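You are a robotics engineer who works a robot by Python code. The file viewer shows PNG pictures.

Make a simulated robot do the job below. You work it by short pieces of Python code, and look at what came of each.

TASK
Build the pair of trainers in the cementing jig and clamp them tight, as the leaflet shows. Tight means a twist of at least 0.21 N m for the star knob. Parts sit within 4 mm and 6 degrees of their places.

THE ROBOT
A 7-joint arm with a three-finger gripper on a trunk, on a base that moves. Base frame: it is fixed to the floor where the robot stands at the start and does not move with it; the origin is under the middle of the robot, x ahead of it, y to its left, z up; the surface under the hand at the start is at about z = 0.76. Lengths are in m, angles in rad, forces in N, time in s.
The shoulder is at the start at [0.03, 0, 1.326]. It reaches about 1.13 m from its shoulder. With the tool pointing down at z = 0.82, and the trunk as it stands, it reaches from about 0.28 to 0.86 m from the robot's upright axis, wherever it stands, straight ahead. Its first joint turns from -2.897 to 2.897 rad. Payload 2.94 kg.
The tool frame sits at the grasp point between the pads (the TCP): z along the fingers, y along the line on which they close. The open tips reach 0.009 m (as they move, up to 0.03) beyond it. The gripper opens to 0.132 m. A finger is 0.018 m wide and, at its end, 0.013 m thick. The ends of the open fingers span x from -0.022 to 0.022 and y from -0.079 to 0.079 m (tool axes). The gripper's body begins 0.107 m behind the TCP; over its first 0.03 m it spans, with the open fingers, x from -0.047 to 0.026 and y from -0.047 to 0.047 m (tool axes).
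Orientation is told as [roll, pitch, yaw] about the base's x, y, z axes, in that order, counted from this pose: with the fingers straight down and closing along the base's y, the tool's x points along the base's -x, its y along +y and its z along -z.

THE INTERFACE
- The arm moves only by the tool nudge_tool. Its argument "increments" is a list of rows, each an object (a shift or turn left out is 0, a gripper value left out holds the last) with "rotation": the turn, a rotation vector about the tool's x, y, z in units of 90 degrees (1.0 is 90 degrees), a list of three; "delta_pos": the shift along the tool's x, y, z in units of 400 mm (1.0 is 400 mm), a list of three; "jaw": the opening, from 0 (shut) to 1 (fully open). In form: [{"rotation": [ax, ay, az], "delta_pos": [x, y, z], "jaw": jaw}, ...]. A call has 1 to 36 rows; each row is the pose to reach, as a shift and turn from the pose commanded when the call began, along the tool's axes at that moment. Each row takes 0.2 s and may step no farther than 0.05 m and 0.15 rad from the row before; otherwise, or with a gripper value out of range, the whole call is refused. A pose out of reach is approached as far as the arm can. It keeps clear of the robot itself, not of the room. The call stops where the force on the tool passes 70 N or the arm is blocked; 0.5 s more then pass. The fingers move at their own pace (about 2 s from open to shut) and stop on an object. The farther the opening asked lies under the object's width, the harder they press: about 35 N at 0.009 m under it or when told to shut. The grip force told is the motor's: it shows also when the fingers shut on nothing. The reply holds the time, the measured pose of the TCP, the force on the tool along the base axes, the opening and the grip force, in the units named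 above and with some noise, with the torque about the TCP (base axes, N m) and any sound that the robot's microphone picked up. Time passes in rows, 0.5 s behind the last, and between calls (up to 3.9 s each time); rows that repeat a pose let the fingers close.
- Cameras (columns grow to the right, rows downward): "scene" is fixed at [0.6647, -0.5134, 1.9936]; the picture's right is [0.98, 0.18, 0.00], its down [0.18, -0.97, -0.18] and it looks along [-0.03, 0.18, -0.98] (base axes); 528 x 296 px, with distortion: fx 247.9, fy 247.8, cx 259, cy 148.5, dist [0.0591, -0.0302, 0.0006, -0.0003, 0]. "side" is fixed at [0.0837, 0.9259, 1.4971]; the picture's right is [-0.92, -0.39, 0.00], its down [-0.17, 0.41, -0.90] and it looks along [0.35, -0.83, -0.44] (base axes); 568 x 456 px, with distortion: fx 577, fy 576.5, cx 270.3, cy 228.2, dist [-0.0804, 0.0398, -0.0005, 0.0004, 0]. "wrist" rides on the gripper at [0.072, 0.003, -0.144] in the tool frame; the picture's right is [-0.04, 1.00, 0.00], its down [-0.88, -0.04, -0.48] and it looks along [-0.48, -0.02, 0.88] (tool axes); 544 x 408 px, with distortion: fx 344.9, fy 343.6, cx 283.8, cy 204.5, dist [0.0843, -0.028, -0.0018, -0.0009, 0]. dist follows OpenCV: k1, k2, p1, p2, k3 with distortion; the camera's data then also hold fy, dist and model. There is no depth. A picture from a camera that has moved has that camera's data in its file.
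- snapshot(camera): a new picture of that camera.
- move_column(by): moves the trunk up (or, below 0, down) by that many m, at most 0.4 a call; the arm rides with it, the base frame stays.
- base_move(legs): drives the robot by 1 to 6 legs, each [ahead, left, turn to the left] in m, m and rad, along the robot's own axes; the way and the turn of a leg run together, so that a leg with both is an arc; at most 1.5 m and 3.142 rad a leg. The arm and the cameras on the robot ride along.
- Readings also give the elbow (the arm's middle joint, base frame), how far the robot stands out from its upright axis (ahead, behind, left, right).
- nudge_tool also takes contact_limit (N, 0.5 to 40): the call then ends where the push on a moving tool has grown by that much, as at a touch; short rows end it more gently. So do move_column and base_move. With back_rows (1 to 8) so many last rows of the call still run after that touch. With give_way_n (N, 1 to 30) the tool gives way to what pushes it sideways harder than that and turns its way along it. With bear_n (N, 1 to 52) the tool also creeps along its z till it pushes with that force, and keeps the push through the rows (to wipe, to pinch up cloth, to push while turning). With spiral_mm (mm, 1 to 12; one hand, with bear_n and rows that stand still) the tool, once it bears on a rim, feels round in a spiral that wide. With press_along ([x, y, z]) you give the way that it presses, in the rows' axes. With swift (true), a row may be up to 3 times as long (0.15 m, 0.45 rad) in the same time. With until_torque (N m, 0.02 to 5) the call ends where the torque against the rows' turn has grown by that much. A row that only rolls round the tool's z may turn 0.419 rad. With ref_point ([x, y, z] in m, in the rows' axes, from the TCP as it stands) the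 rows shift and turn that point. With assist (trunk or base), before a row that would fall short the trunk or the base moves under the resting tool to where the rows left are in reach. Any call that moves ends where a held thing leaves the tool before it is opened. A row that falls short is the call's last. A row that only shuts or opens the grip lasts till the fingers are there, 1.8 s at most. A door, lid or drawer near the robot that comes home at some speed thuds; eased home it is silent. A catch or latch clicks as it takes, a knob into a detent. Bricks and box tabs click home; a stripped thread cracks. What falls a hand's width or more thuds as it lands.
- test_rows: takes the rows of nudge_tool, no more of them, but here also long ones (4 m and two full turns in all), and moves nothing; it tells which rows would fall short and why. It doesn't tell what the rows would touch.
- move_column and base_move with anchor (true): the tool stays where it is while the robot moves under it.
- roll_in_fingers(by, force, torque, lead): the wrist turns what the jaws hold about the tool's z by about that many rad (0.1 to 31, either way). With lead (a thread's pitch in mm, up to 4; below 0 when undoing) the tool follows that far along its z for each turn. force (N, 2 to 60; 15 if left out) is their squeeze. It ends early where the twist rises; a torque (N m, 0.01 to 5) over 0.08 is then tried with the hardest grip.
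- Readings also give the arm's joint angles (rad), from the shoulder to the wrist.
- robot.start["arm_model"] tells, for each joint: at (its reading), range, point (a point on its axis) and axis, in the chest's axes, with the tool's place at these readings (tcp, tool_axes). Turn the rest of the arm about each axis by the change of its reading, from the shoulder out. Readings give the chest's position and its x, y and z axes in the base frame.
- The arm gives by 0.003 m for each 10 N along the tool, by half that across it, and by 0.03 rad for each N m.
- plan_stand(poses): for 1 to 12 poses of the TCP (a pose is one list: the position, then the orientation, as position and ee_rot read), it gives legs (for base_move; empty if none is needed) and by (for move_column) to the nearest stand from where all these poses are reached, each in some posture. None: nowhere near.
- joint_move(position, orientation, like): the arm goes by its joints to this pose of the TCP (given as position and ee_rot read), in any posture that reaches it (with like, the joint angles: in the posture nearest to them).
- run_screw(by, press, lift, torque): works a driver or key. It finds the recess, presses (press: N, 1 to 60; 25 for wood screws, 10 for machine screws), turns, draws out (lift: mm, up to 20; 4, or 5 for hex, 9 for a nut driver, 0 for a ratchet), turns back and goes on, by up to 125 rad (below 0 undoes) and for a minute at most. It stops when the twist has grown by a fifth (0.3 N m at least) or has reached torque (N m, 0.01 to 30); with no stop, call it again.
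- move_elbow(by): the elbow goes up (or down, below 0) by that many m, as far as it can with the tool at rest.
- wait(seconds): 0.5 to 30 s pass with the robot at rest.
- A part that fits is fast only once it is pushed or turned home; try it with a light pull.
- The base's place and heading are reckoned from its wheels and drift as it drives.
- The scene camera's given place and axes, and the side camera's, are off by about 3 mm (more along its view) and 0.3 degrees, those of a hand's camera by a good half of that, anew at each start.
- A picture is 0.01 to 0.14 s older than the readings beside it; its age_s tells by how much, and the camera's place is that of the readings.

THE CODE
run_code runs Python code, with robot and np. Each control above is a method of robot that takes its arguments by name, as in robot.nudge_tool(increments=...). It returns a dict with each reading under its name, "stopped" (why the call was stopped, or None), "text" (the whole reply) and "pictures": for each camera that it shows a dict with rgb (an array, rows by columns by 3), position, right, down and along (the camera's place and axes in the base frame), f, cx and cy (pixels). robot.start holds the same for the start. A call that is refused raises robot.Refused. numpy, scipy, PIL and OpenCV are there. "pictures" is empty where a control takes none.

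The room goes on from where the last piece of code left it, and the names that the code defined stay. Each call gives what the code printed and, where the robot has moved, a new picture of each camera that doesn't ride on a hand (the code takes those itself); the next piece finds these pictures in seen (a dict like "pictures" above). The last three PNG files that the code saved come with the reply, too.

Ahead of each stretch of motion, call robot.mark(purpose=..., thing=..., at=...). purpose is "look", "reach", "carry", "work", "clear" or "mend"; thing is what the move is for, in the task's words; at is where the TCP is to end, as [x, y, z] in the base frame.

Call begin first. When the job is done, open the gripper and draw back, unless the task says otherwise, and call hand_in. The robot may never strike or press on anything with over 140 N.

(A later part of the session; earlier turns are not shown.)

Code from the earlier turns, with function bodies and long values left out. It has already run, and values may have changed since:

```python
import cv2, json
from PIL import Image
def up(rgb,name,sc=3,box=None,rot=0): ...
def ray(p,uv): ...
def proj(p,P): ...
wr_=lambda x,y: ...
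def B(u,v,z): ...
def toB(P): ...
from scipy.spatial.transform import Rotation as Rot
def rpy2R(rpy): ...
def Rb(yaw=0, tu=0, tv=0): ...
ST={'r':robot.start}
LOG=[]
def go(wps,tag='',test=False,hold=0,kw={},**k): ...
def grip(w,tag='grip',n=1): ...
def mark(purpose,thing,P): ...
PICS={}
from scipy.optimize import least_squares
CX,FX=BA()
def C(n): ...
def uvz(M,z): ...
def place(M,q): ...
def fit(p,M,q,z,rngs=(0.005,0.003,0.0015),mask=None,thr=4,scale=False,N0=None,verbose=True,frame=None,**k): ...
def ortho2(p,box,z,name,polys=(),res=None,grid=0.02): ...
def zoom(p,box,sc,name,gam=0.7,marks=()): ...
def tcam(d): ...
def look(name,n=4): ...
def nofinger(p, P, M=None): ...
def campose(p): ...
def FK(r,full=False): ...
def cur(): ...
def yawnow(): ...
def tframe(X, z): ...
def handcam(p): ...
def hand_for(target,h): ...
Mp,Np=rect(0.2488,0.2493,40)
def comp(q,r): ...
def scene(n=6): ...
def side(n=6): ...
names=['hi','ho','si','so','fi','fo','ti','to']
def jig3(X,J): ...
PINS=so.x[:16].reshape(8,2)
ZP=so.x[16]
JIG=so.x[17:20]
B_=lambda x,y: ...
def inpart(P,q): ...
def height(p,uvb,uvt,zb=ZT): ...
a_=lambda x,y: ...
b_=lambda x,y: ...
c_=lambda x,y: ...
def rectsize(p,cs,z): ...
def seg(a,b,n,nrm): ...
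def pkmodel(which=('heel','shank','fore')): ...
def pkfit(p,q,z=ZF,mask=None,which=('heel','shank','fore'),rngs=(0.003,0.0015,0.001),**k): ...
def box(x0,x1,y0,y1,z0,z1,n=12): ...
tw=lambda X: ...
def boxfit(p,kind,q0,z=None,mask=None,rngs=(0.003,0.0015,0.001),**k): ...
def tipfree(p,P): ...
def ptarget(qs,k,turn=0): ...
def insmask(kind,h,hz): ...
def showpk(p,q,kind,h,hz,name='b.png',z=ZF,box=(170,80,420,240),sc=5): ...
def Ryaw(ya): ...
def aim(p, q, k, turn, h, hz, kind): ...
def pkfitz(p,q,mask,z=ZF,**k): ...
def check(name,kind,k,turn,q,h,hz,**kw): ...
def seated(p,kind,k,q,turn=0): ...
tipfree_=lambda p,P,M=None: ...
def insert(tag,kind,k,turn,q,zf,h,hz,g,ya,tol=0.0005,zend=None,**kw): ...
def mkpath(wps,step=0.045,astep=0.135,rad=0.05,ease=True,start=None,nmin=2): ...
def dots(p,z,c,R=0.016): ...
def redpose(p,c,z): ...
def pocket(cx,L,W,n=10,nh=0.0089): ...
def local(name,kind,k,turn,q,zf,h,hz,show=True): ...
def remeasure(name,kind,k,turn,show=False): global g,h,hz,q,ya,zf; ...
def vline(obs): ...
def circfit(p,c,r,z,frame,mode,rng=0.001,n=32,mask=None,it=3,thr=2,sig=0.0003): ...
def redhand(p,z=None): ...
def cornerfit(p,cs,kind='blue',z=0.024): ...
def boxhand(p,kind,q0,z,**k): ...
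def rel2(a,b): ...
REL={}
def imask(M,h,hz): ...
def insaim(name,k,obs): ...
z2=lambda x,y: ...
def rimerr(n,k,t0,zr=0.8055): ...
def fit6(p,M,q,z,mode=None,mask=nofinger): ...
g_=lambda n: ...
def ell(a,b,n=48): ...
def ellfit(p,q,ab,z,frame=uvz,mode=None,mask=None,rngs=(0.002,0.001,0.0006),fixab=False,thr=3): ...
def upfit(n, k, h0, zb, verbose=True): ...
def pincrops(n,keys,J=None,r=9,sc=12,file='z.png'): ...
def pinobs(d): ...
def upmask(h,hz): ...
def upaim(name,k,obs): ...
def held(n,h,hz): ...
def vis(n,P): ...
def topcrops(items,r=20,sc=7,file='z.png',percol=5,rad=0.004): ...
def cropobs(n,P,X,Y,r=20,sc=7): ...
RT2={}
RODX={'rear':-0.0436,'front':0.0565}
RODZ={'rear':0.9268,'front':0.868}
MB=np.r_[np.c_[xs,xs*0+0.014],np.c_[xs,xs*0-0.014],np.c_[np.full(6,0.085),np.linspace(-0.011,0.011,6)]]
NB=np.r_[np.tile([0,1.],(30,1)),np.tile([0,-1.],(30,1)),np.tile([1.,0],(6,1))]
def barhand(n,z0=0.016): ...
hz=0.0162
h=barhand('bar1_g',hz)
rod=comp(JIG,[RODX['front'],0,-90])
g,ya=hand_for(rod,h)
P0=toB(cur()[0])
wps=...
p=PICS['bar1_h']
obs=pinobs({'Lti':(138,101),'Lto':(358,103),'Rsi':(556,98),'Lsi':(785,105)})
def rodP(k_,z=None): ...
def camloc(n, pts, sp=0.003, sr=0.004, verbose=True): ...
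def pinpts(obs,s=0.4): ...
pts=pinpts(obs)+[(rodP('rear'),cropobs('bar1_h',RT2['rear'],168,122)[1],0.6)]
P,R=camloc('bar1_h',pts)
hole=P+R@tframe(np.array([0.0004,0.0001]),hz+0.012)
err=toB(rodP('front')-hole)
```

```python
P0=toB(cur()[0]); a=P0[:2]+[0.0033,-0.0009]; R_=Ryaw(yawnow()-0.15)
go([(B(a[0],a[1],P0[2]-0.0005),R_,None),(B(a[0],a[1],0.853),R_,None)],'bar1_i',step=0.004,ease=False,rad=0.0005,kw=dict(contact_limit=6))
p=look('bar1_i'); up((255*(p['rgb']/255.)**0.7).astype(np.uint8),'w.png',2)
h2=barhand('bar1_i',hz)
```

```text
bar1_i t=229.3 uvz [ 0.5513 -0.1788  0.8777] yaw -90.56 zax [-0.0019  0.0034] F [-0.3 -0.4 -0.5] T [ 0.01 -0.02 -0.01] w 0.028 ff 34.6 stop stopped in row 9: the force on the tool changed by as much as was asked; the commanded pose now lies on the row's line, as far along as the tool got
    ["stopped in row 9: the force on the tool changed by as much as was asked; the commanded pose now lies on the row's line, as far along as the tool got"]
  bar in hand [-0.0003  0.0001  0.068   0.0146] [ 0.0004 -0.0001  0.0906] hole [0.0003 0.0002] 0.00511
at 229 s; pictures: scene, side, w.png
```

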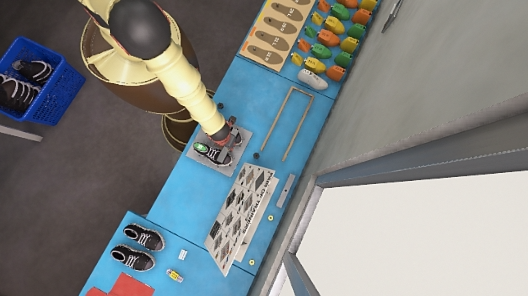

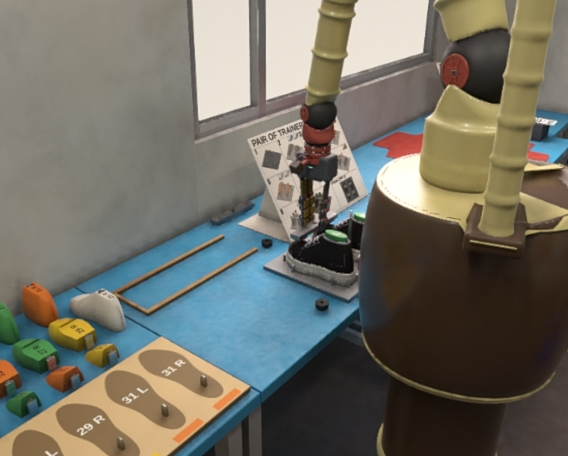

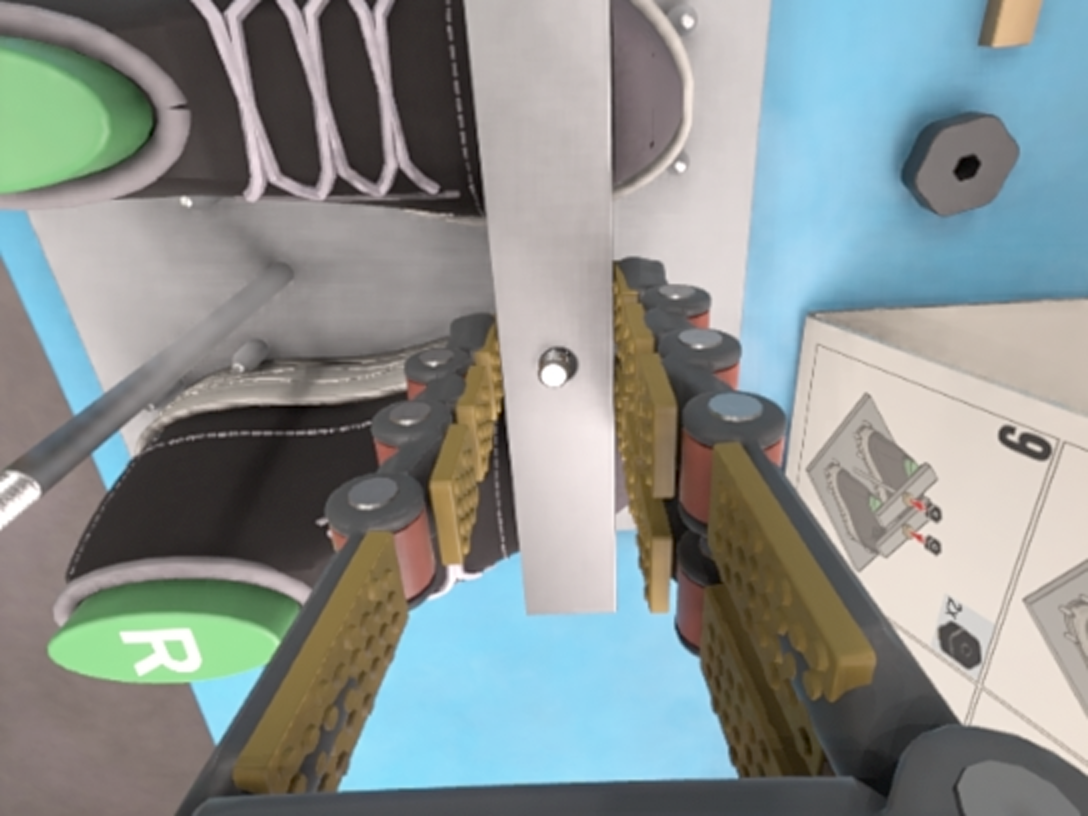

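```python
def isect_uz(o1,o2):
    A=[];b=[]
    for p,uv in(o1,o2):
        r=toB(ray(p,uv)[0]); o=toB(p['position']); A.append([r[2],-r[0]]); b.append(r[2]*o[0]-r[0]*o[2])
    return np.linalg.solve(A,b)
print('rear vamp stitch',isect_uz((C('upL_o'),wr_(548,561)),(C('bar1_i'),wr_(458,100))))
print('toe stitch vs cap',isect_uz((C('upL_o'),wr_(542,619)),(C('bar1_h'),wr_(617,100))))
c=handcam(PICS['bar1_i']); 
for z in (0.004,0.008,0.012): print(z,circfit(c,[0.0003,-0.0008],0.003,z,tframe,(-1,-1,-1),rng=0.003))
D=side(8); zoom(D,(280,200,370,290),11,'d.png',gam=0.5)
```

```text
rear vamp stitch [0.5308 0.8378]
toe stitch vs cap [0.5665 0.8262]
0.004 (array([-0.0026, -0.0006]), np.float64(0.0028946118146137767), 32)
0.008 (array([-0.0007, -0.0007]), np.float64(0.0029764869941967856), 32)
0.012 (array([ 0.0012, -0.0009]), np.float64(0.0030559472381681374), 32)
at 229 s; pictures: d.png
```

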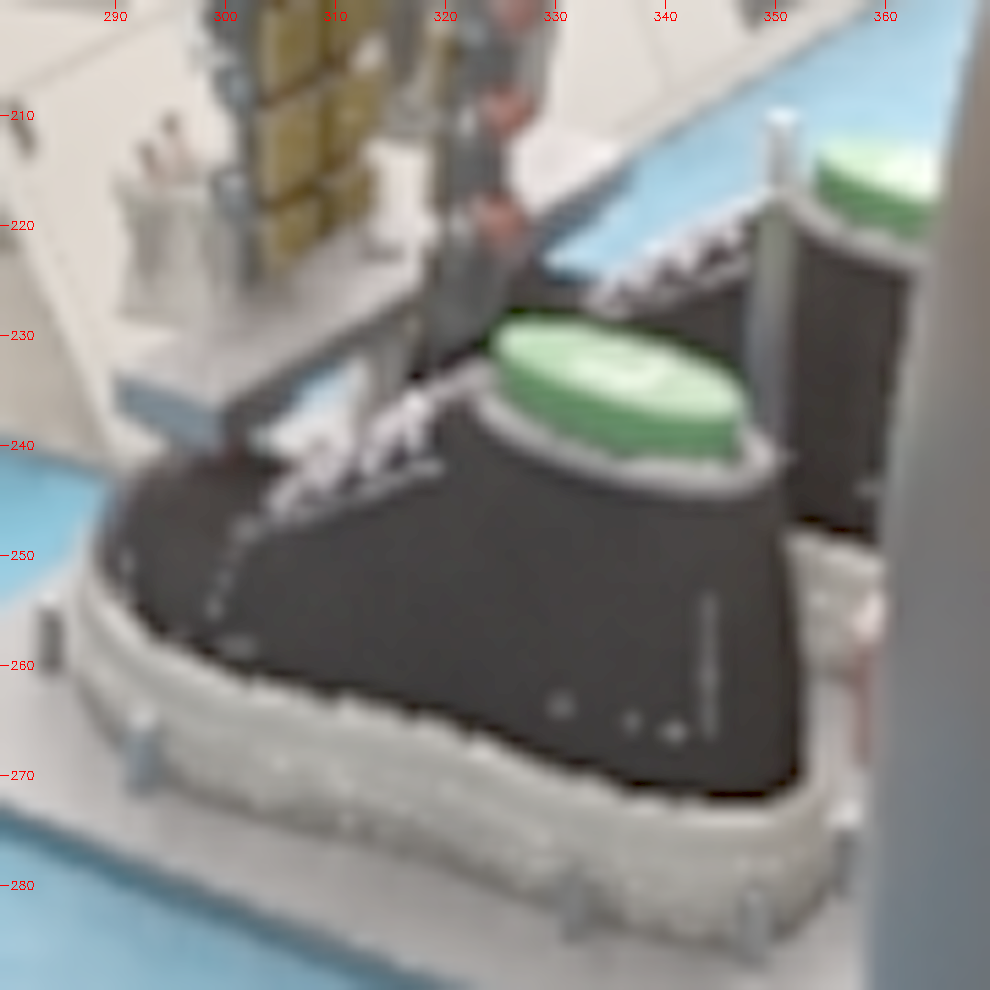

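```python
P0=toB(cur()[0]); a=P0[:2]+[-0.0010,0.0]
go([(B(a[0],a[1],P0[2]-0.002),None,None),(B(a[0],a[1],0.858),None,None)],'bar1_i2',step=0.003,ease=False,rad=0.0005,kw=dict(contact_limit=10))
p=look('bar1_i2'); up((255*(p['rgb']/255.)**0.7).astype(np.uint8),'w.png',2)
D=side(8); zoom(D,(280,200,370,290),11,'d.png',gam=0.5)
```

```text
bar1_i2 t=231.4 uvz [ 0.5512 -0.1787  0.865 ] yaw -90.53 zax [-0.002  -0.0001] F [ 1.4  0.5 -0.8] T [-0.02 -0.06  0.03] w 0.028 ff 35.0 stop stopped in row 7: the force on the tool changed by as much as was asked; the commanded pose now lies on the row's line, as far along as the tool got
    ["stopped in row 7: the force on the tool changed by as much as was asked; the commanded pose now lies on the row's line, as far along as the tool got"]
at 231 s; pictures: scene, side, w.png, d.png
```

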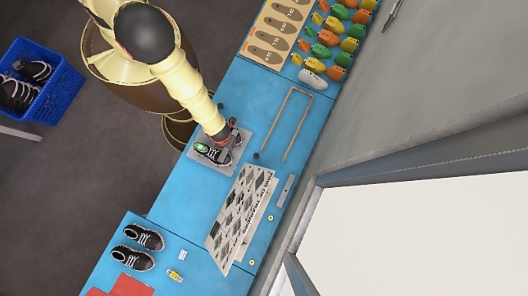

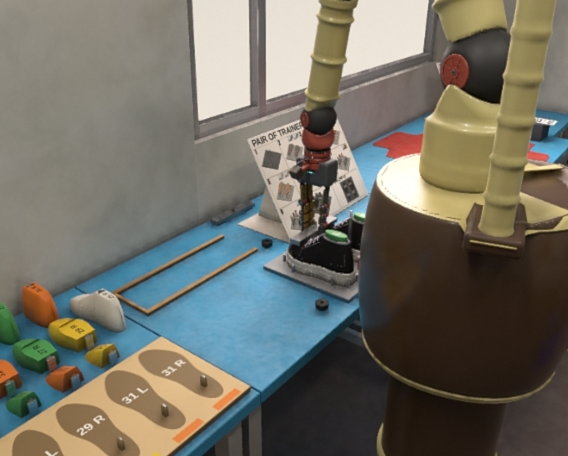

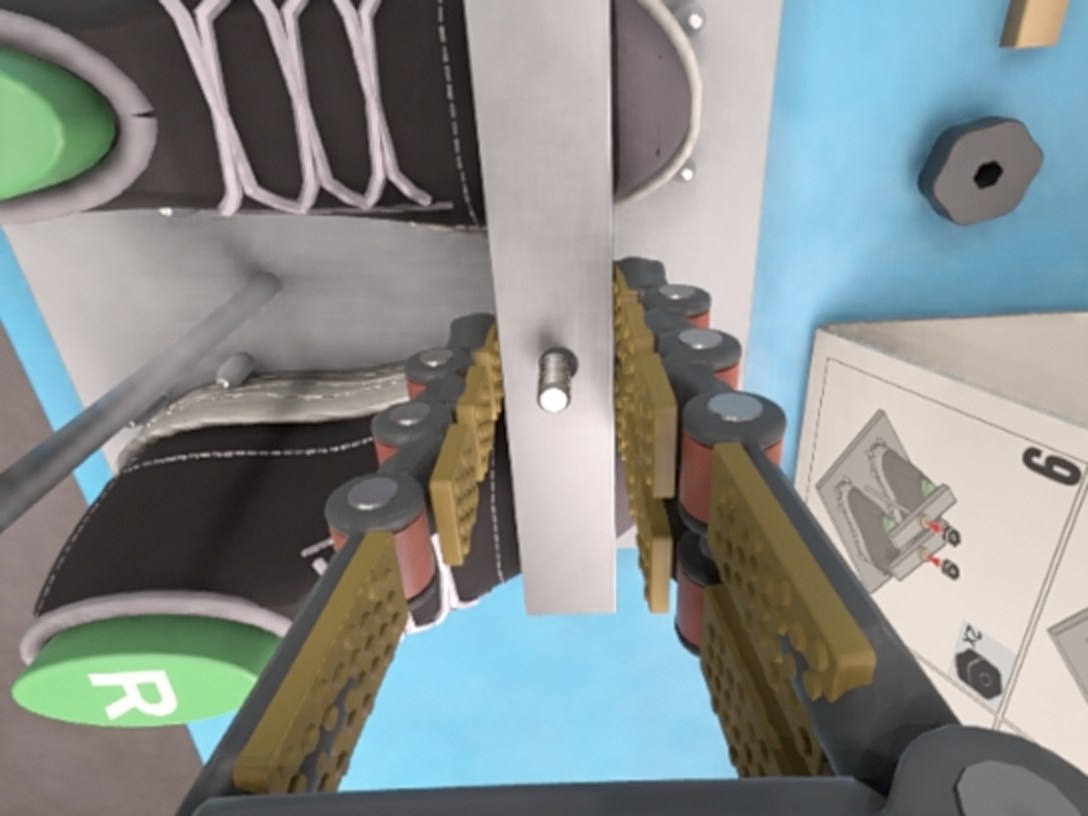

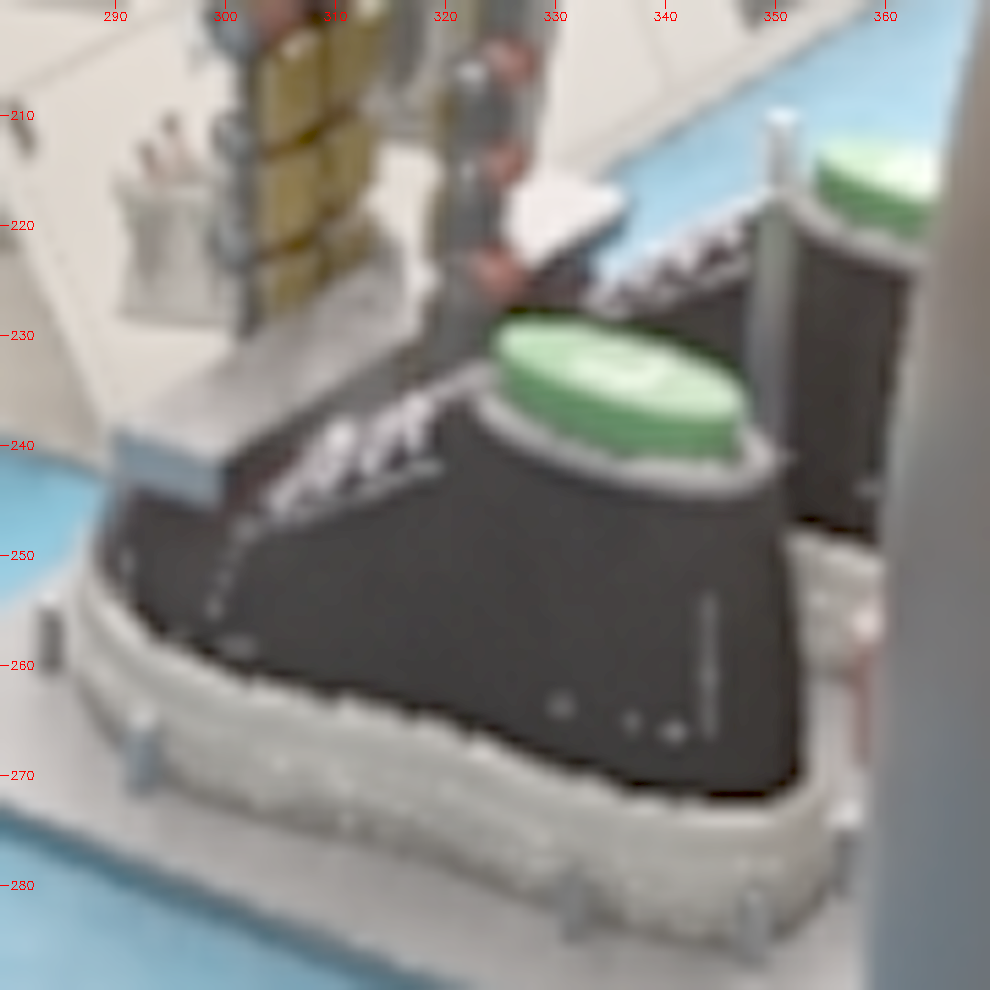

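```python
P0=toB(cur()[0]); mark('clear','clamp bar',B(P0[0],P0[1],0.92))
grip(0.040,'bar1_o')
p=look('bar1_o'); up((255*(p['rgb']/255.)**0.7).astype(np.uint8),'w.png',2)
h2=barhand('bar1_o',hz)
S=scene(10); D=side(10)
a=ortho2(C(S),(0.78,0.96,-0.68,-0.12),0.778,None,res=0.0004,grid=0.02); b=ortho2(C(D),(0.78,0.96,-0.68,-0.12),0.778,None,res=0.0004,grid=0.02)
Image.fromarray(np.vstack([a,b])).save('a.png')
print(ST['r']['text'])
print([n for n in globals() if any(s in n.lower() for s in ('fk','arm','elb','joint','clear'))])
```

```text
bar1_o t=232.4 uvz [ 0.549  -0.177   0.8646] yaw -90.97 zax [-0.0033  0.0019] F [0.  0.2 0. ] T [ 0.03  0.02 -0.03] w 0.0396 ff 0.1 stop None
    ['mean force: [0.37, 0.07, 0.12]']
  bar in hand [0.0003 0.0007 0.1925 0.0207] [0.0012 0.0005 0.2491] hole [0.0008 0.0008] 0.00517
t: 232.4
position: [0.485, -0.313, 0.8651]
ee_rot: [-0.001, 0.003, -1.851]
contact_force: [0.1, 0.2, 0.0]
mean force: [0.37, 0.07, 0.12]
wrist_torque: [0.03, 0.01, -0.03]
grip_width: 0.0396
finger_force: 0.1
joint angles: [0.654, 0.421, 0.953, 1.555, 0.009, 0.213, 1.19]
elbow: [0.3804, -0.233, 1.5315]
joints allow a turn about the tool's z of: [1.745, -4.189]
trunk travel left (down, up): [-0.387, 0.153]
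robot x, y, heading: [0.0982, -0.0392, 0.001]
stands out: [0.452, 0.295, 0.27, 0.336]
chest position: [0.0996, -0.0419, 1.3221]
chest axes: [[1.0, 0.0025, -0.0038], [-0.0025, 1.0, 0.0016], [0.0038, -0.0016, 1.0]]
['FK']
at 232 s; pictures: scene, side, w.png, a.png
```

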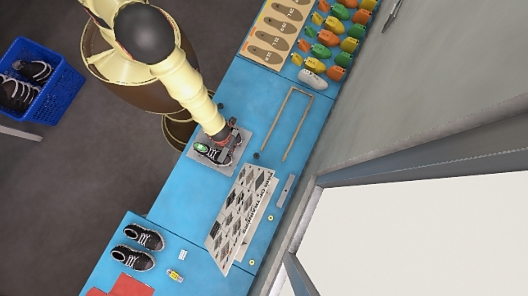

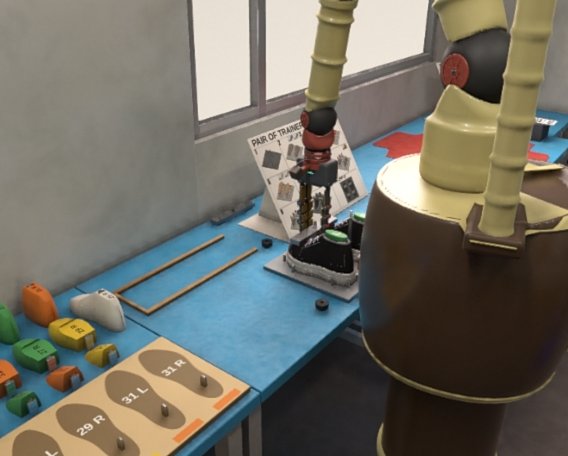

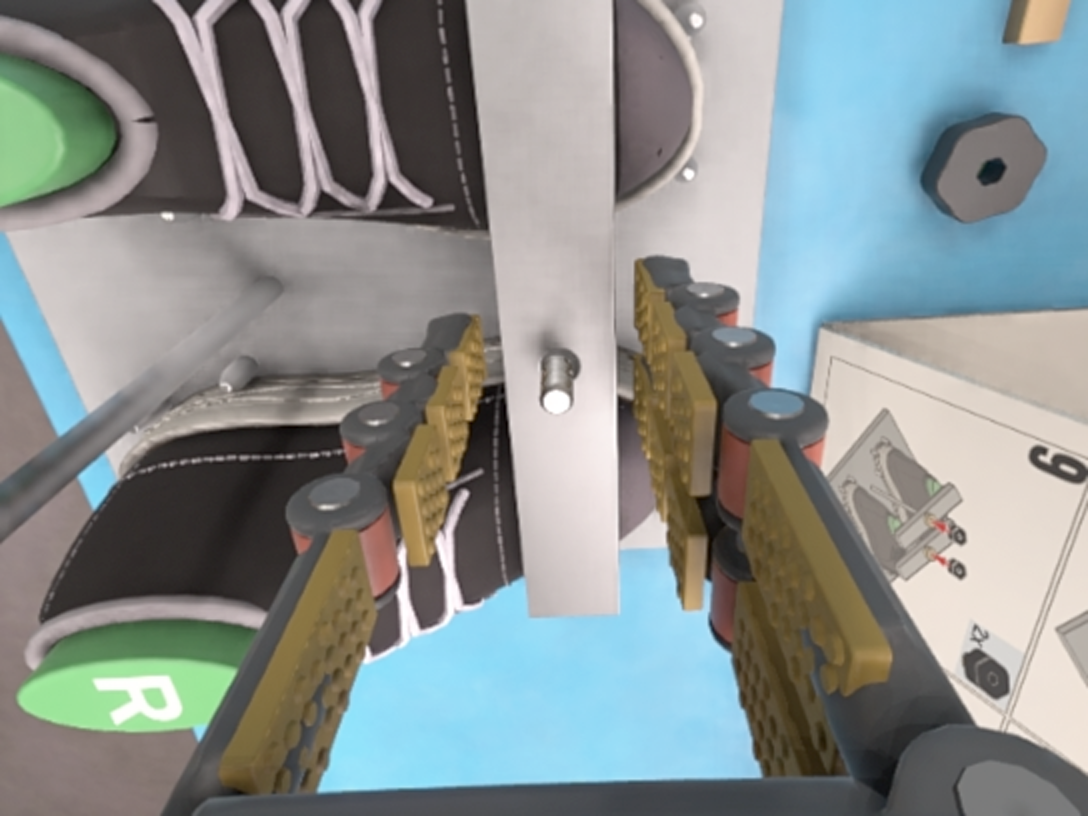

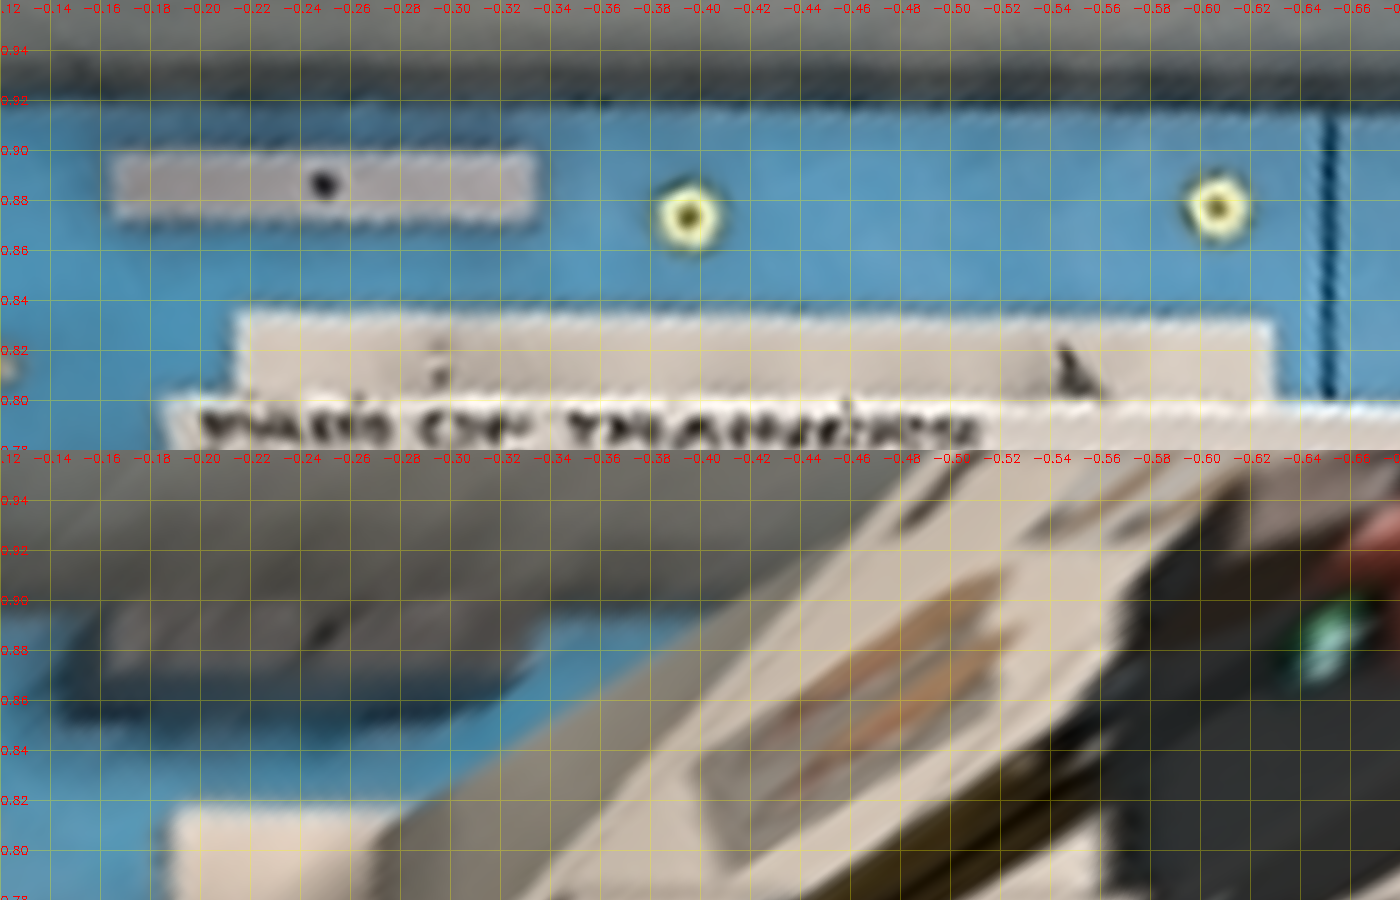

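```python
am=robot.start['arm_model']; print(am)
print({k:v for k,v in ST['r'].items() if k not in('pictures','text')})
for tag,r in LOG:
    if tag in('blue2_p','blue2_d','blue2_g','red2_g','insR_g','upR_g','bar1_o','red1_g'):
        ja=[v for k,v in r.items() if 'angle' in k][0]
        print(tag,toB(r['position']),'elb',toB(r['elbow']),ja,[v for k,v in r.items() if 'chest' in k and 'pos' in k])
```

```text
{'at': [1.15366, 0.15481, 0.55222, 1.74533, 0.00035, 0.68766, -1.15401], 'range': [[-2.86234, 2.86234], [-1.46608, 2.05949], [-0.45379, 1.65806], [0.03491, 2.56563], [-2.86234, 2.86234], [-2.00713, 2.00713], [-3.00197, 3.00197]], 'point': [[0.0277, 0.0029, -0.1769], [0.0273, 0.0034, 0.0011], [0.0408, -0.0276, 0.2222], [0.1122, -0.1889, 0.3657], [0.1594, -0.2953, 0.2906], [0.2322, -0.459, 0.0746], [0.2324, -0.4593, 0.0046]], 'axis': [[0.002, -0.0025, -1.0], [0.9142, 0.4052, 0.0008], [0.9142, 0.4052, 0.0008], [0.9142, 0.4052, 0.0008], [0.2593, -0.5835, -0.7696], [0.9144, 0.4049, 0.0011], [0.003, -0.0041, -1.0]], 'slides': [False, False, False, False, False, False, False], 'tcp': [0.233, -0.4601, -0.1934], 'tool_axes': [[-1.0, 0.0, -0.003], [0.0, 1.0, -0.0041], [0.003, -0.0041, -1.0]]}
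{'stopped': None, 't': 232.4, 'position': [0.485, -0.313, 0.8651], 'ee_rot': [-0.001, 0.003, -1.851], 'contact_force': [0.1, 0.2, 0.0], 'mean force': [0.37, 0.07, 0.12], 'wrist_torque': [0.03, 0.01, -0.03], 'grip_width': 0.0396, 'finger_force': 0.1, 'joint angles': [0.654, 0.421, 0.953, 1.555, 0.009, 0.213, 1.19], 'elbow': [0.3804, -0.233, 1.5315], "joints allow a turn about the tool's z of": [1.745, -4.189], 'trunk travel left (down, up)': [-0.387, 0.153], 'robot x, y, heading': [0.0982, -0.0392, 0.001], 'stands out': [0.452, 0.295, 0.27, 0.336], 'chest position': [0.0996, -0.0419, 1.3221], 'chest axes': [[1.0, 0.0025, -0.0038], [-0.0025, 1.0, 0.0016], [0.0038, -0.0016, 1.0]]}
insR_g [0.73   0.0181 0.7985] elb [0.5144 0.0117 1.4326] [0.223, 0.812, 0.768, 1.141, 0.0, 0.414, -0.012] [[0.1039, -0.0408, 1.3199]]
upR_g [ 0.5625 -0.4874  0.8176] elb [ 0.3948 -0.3043  1.4235] [1.108, 0.88, 0.675, 1.054, 0.016, 0.531, 0.663] [[0.0995, -0.0463, 1.3192]]
bar1_o [ 0.5495 -0.1768  0.8651] elb [ 0.4277 -0.1266  1.5315] [0.654, 0.421, 0.953, 1.555, 0.009, 0.213, 1.19] [[0.0996, -0.0419, 1.3221]]
at 232 s; pictures: none, as the robot has not moved
```

```python
P0=toB(cur()[0]); Rw=Rb(-90.3,0,-2.5)
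wps=[(B(P0[0],P0[1],0.915),None,0.040),(B(0.64,-0.125,0.92),Rb(-90.3),0.040),(B(0.872,-0.125,0.87),Rw,0.040),(B(0.878,-0.2495,0.86),Rw,0.040),(B(0.879,-0.2495,0.832),Rw,0.040)]
kk=dict(rad=[0.02,0.05,0.045,0.02],step=0.04)
path=go(wps,test=True,**kk)
for P,R,j in path: print(toB(P))
print(toB(Rw[:,2]))
```

```text
17 every row is in reach
[ 0.549  -0.177   0.8765]
[ 0.5497 -0.1766  0.9024]
[ 0.5789 -0.1599  0.9166]
[ 0.614  -0.1409  0.9181]
[ 0.6518 -0.1287  0.9157]
[ 0.6909 -0.125   0.909 ]
[ 0.7299 -0.125   0.9006]
[ 0.769  -0.125   0.8922]
[ 0.808  -0.125   0.8838]
[ 0.8467 -0.1276  0.8753]
[ 0.872  -0.1551  0.8679]
[ 0.8754 -0.1947  0.8644]
[ 0.8769 -0.2265  0.8619]
[ 0.8781 -0.2466  0.8549]
[ 0.8787 -0.2495  0.8416]
[ 0.8789 -0.2495  0.8344]
[ 0.879  -0.2495  0.832 ]
[ 0.0436  0.     -0.999 ]
at 232 s; pictures: scene, side
```

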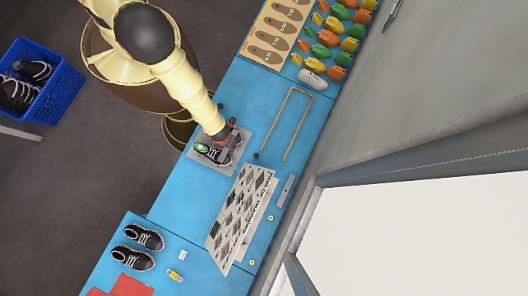

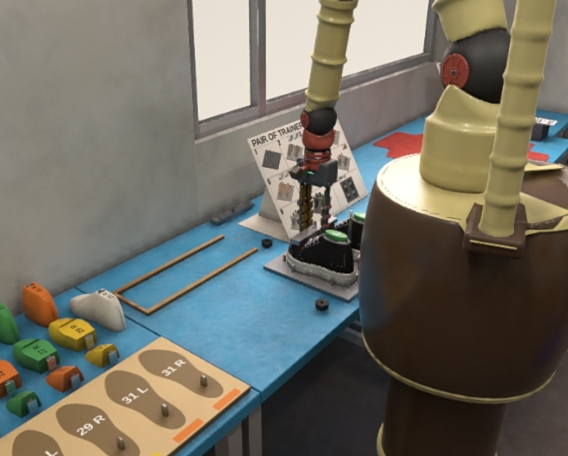

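```python
wps=[(B(P0[0],P0[1],0.925),None,0.040),(B(0.64,-0.115,0.91),Rb(-90.3),0.040),(B(0.875,-0.11,0.838),Rw,0.040),(B(0.879,-0.2495,0.830),Rw,0.040)]
mark('reach','clamp bar',B(0.884,-0.2495,0.794))
go(wps,'bar2_p',rad=[0.02,0.05,0.04],step=0.035)
p=look('bar2_p'); up(p['rgb'],'w.png',2)
print(toB(FK(ST['r'],True)),ST['r']['joint angles'])
```

```text
bar2_p t=237.7 uvz [ 0.8799 -0.2491  0.8308] yaw -90.07 zax [0.0419 0.0008] F [-0.2 -0.1  0.8] T [-0.01  0.02  0.01] w 0.0396 ff 0.1 stop None
[[ 0.136  -0.0056  1.1442]
 [ 0.1367 -0.0055  1.3222]
 [ 0.3366 -0.0713  1.3979]
 [ 0.5464 -0.1406  1.3442]
 [ 0.6664 -0.1803  1.2875]
 [ 0.8655 -0.2463  1.101 ]
 [ 0.8687 -0.2463  1.0311]] [0.583, 1.222, 0.4, 0.672, 0.023, 0.801, 1.236]
at 238 s; pictures: scene, side, w.png
```

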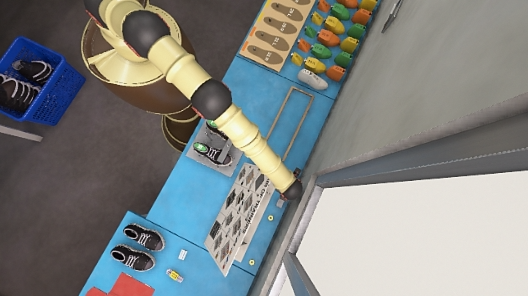

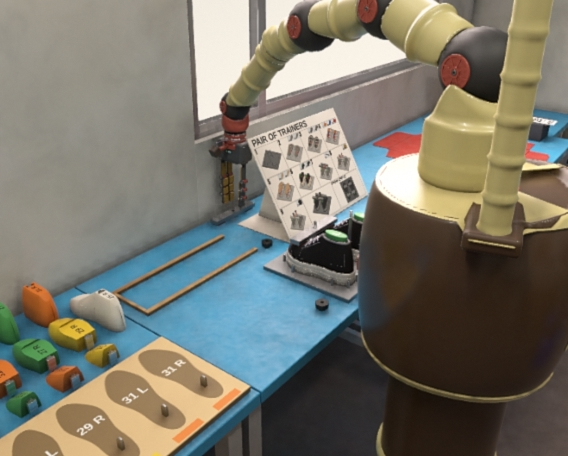

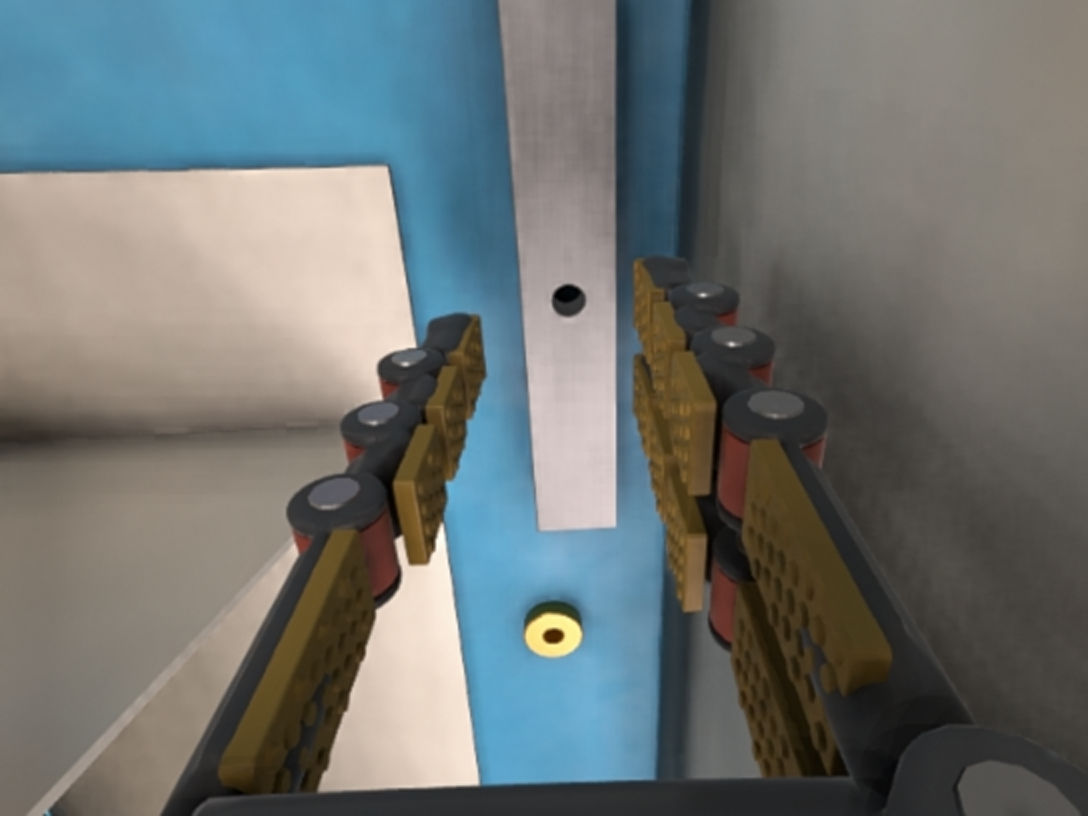

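```python
c=C('bar2_p')
hc,hr,n_=circfit(c,[0.885,-0.248],0.005,0.778,uvz,(1,1,1),rng=0.003,it=4); print(hc,hr,n_)
q=fit(c,MB,np.r_[hc,-90.3],0.778,N0=NB,mode=(-1,0,0.5),scale=True,mask=nofinger)
if abs(hr-0.005)<0.0005:
    Rw=Rb(q[2],0,-2.5)
    go([(B(q[0]-0.0019,hc[1],0.7945),Rw,0.038)],'bar2_d',step=0.015,hold=1,kw=dict(contact_limit=8))
    p=look('bar2_d'); up(p['rgb'],'w.png',2)
```

```text
[ 0.8853 -0.2454] 0.004983933361652315 32
  fit [  0.8853  -0.2459 -90.3974   0.    ] n 66 inl 66 rms 0.08
bar2_d t=240.2 uvz [ 0.8856 -0.2466  0.794 ] yaw -90.44 zax [0.0409 0.0021] F [-0.9  0.2 -0.2] T [ 0.   -0.01  0.01] w 0.0374 ff 0.0 stop None
at 240 s; pictures: scene, side, w.png
```

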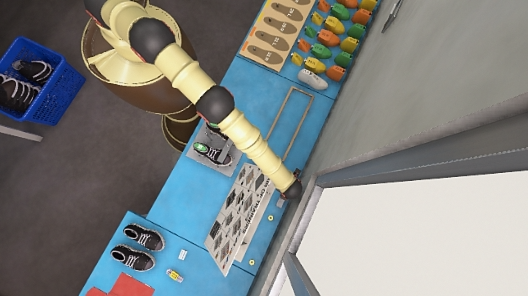

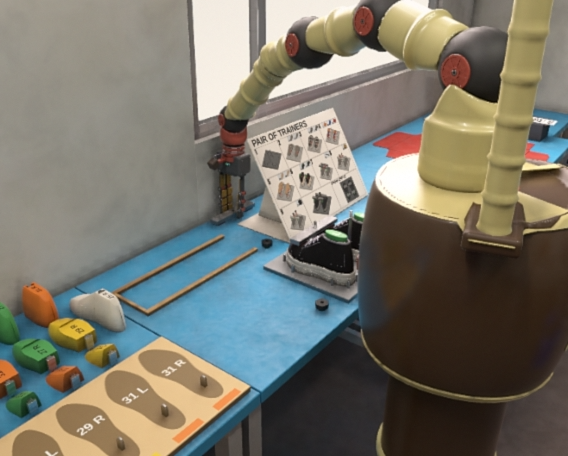

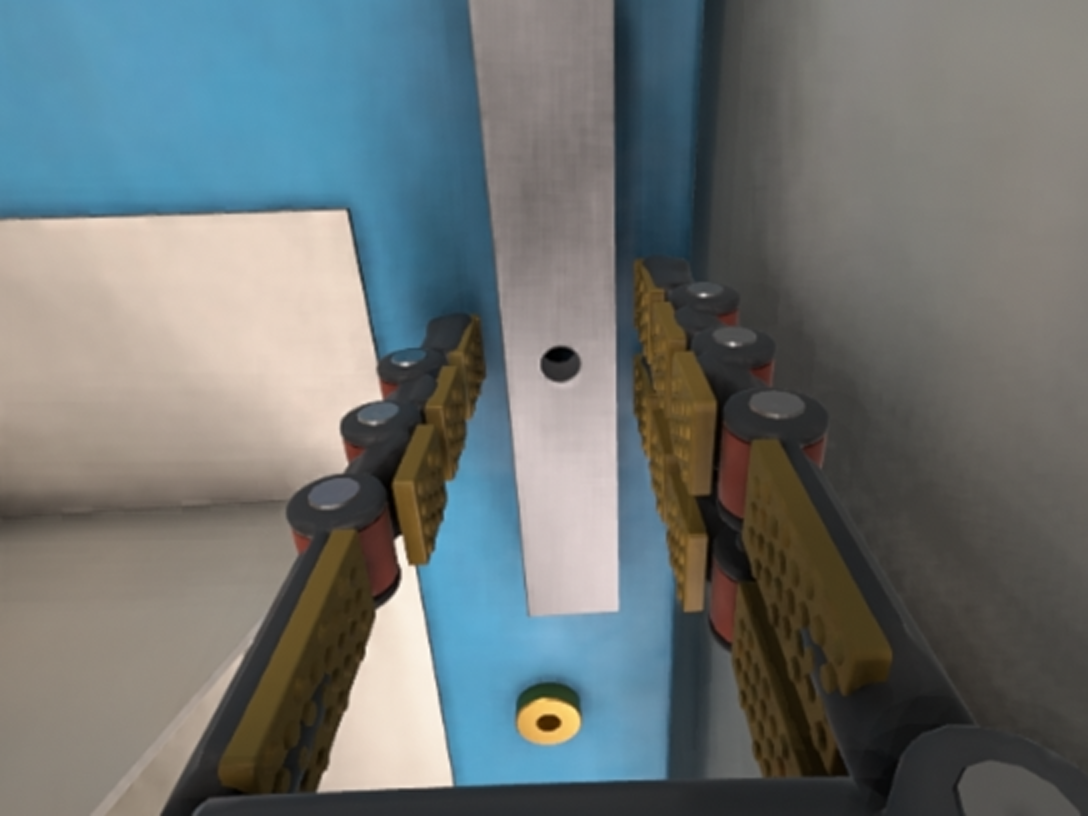

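```python
grip(0.015,'bar2_g')
look('bar2_g'); hz=0.016; h=barhand('bar2_g',hz)
rod=np.r_[toB(rodP('rear'))[0][:2],JIG[2]-90]; g,ya=hand_for(rod,h); print(rod,g,ya)
P0=toB(cur()[0])
if 0.026<ST['r']['grip_width']<0.031 and abs(h[0])<0.004:
    mark('carry','clamp bar',B(g[0],g[1],0.922))
    wps=[(B(0.879,P0[1],0.835),None,None),(B(0.876,-0.075,0.845),None,None),(B(0.66,-0.085,0.96),Rb(ya),None),(B(g[0],g[1],0.99),Rb(ya),None),(B(g[0],g[1],0.959),Rb(ya),None)]
    go(wps,'bar2_h',rad=[0.025,0.04,0.08,0.02],step=0.036,hold=1)
    p=look('bar2_h'); up((255*(p['rgb']/255.)**0.7).astype(np.uint8),'w.png',2)
    h2=barhand('bar2_h',hz)
```

```text
bar2_g t=240.9 uvz [ 0.8833 -0.2463  0.7938] yaw -90.41 zax [ 0.0436 -0.0059] F [ 0.6  0.2 -0.1] T [ 0.    0.02 -0.04] w 0.0283 ff 34.4 stop None
    ['mean force: [0.39, -0.29, 0.34]']
  bar in hand [0.     0.0008 0.1243 0.0055] [0.0005 0.0007 0.0742] hole [0.0004 0.0006] 0.00501
[  0.4488  -0.1778 -90.4564] [ 0.4482 -0.1774] -90.53058942292104
bar2_h t=246.8 uvz [ 0.4494 -0.1773  0.958 ] yaw -90.52 zax [0.0048 0.0063] F [-0.5 -0.4 -1.4] T [-0.    0.01 -0.03] w 0.0283 ff 34.5 stop None
  bar in hand [ 0.0004  0.0005 -0.1842  0.0033] [ 0.0006  0.0006 -0.1498] hole [0.0003 0.0006] 0.00497
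at 247 s; pictures: scene, side, w.png
```

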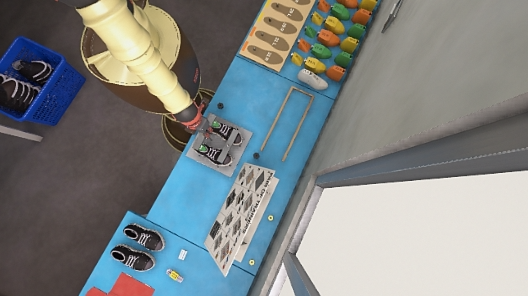

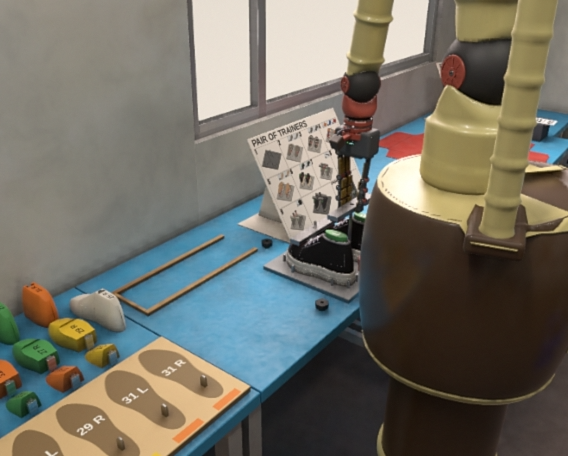

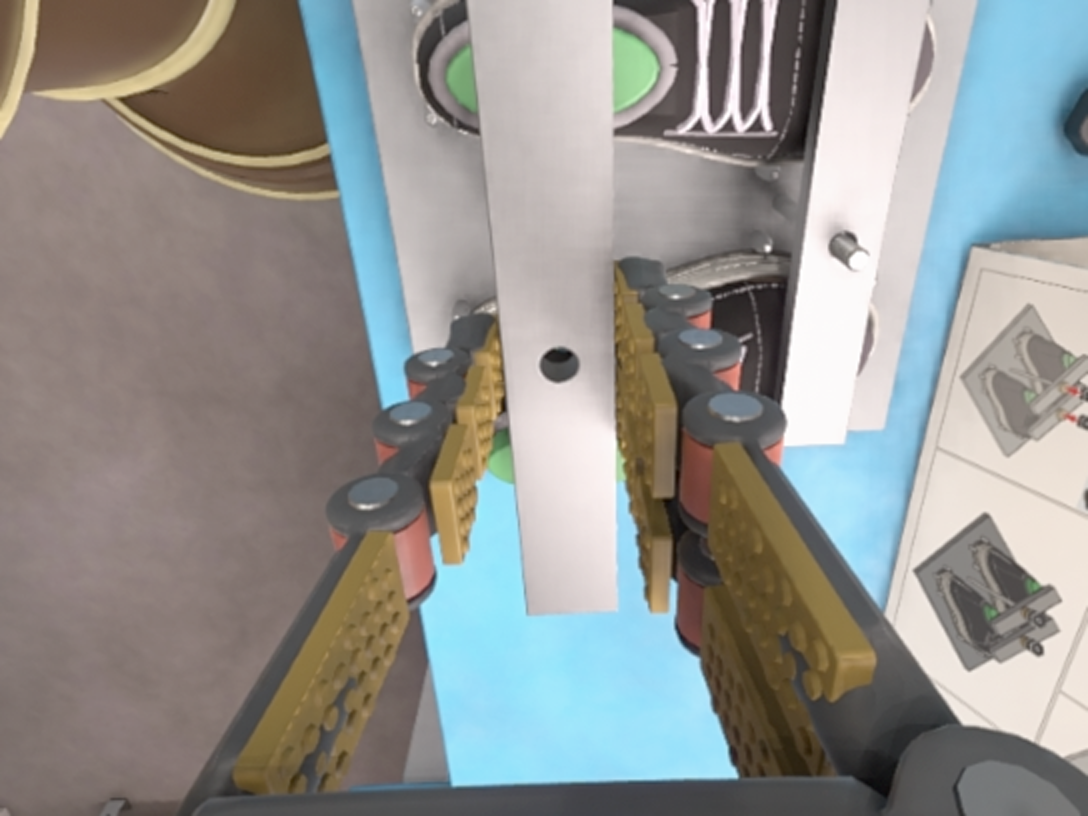

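```python
pincrops('bar2_h',['Lho','Lhi','Lfi','Rfi','Rhi'],file='a.png')
topcrops([('bar2_h',toB(rodP('front'))[0])],percol=1,file='b.png',r=10,sc=14,rad=0.003)
zoom(PICS['bar2_h'],(260,163,300,203),14,'z.png',gam=0.5)
```

```text
at 247 s; pictures: a.png, b.png, z.png
```

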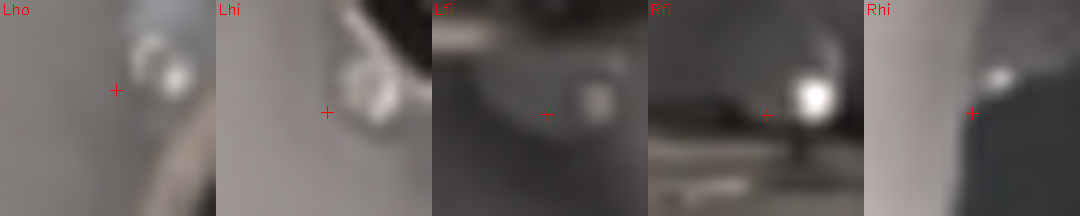

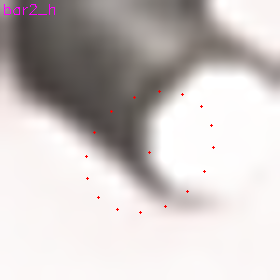

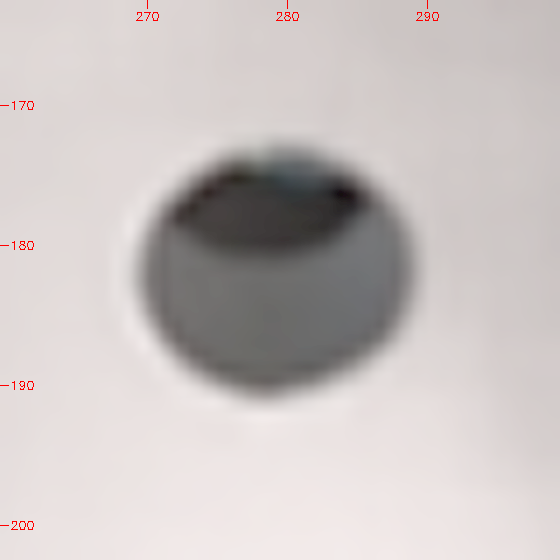

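```python
obs=pinobs({'Lho':(161,67),'Lhi':(369,93),'Lfi':(595,101),'Rfi':(812,99)})
pts=pinpts(obs)+[(rodP('front'),cropobs('bar2_h',toB(rodP('front'))[0],216,131,r=10,sc=14)[1],0.4)]
P,R=camloc('bar2_h',pts,sp=0.002,sr=0.004)
hole=P+R@tframe(np.array([0.0003,0.0004]),hz+0.012); err=toB(rodP('rear')-hole); print(toB(hole),toB(rodP('rear')),err*1000, Rot.from_matrix(R@Rb().T).as_euler('zxy',degrees=True))
# cross-check with the last tops, which are at nearly the rod's height
def camat(n,P,R):
    tc=tcam(CX['W']); q=dict(PICS[n]); q['position']=P+R@tc['position']; q['right'],q['down'],q['along']=[R@tc[k_] for k_ in('right','down','along')]; return q
c=camat('bar2_h',P,R)
up_=lambda p,P_,M:(abs(M[:,0])>0.021)
e=ellfit(c,[0.448,-0.1155,-0.3],[0.0287,0.0122],0.8897,mode=(0,-1,0.3),mask=up_,fixab=True)
print(toB(FK(ST['r'])[0]),toB(ST['r']['position']),toB(cur()[0]), toB(rpy2R(ST['r']['ee_rot'])[:,2]),toB(FK(ST['r'])[1][:,2]))
im=cv2.resize(PICS['bar2_h']['rgb'],None,fx=2.5,fy=2.5,interpolation=cv2.INTER_CUBIC)
for X,z in [(place(Mp,JIG),0.772),(place(ell(0.0287,0.0122),comp(comp(JIG,REL['L']),[-0.0438,0.0013,0])),0.8897),(place(ell(0.0287,0.0122),comp(comp(JIG,REL['R']),[-0.0438,-0.0013,0])),0.8897)]:
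    for a in proj(c,uvz(X,z)): cv2.circle(im,(int((a[0]+0.5)*2.5),int((a[1]+0.5)*2.5)),1,(255,0,255),-1)
Image.fromarray(im).save('z.png')
```

```text
shift mm [-2.66 -0.98 -0.24] rot [-0.0004  0.0022  0.0007] res [ 0.   0.1  0.   0.  -0.2 -0.6 -0.2  0.4  0.1  0.1] sd mm [0.51 0.54 0.49]
[ 0.4472 -0.1784  0.9298] [[ 0.4488 -0.1778  0.9268]] [[ 1.599   0.6786 -2.9819]] [-90.4807   0.2859  -0.2333]
  ell [ 0.4488 -0.1157  0.1088  0.0287  0.0122] n 30 rms 0.07
[ 0.4462 -0.1745  0.961 ] [ 0.4472 -0.1763  0.9585] [ 0.4494 -0.1773  0.958 ] [ 0.0031  0.007  -1.    ] [ 0.0062  0.0041 -1.    ]
at 247 s; pictures: z.png
```

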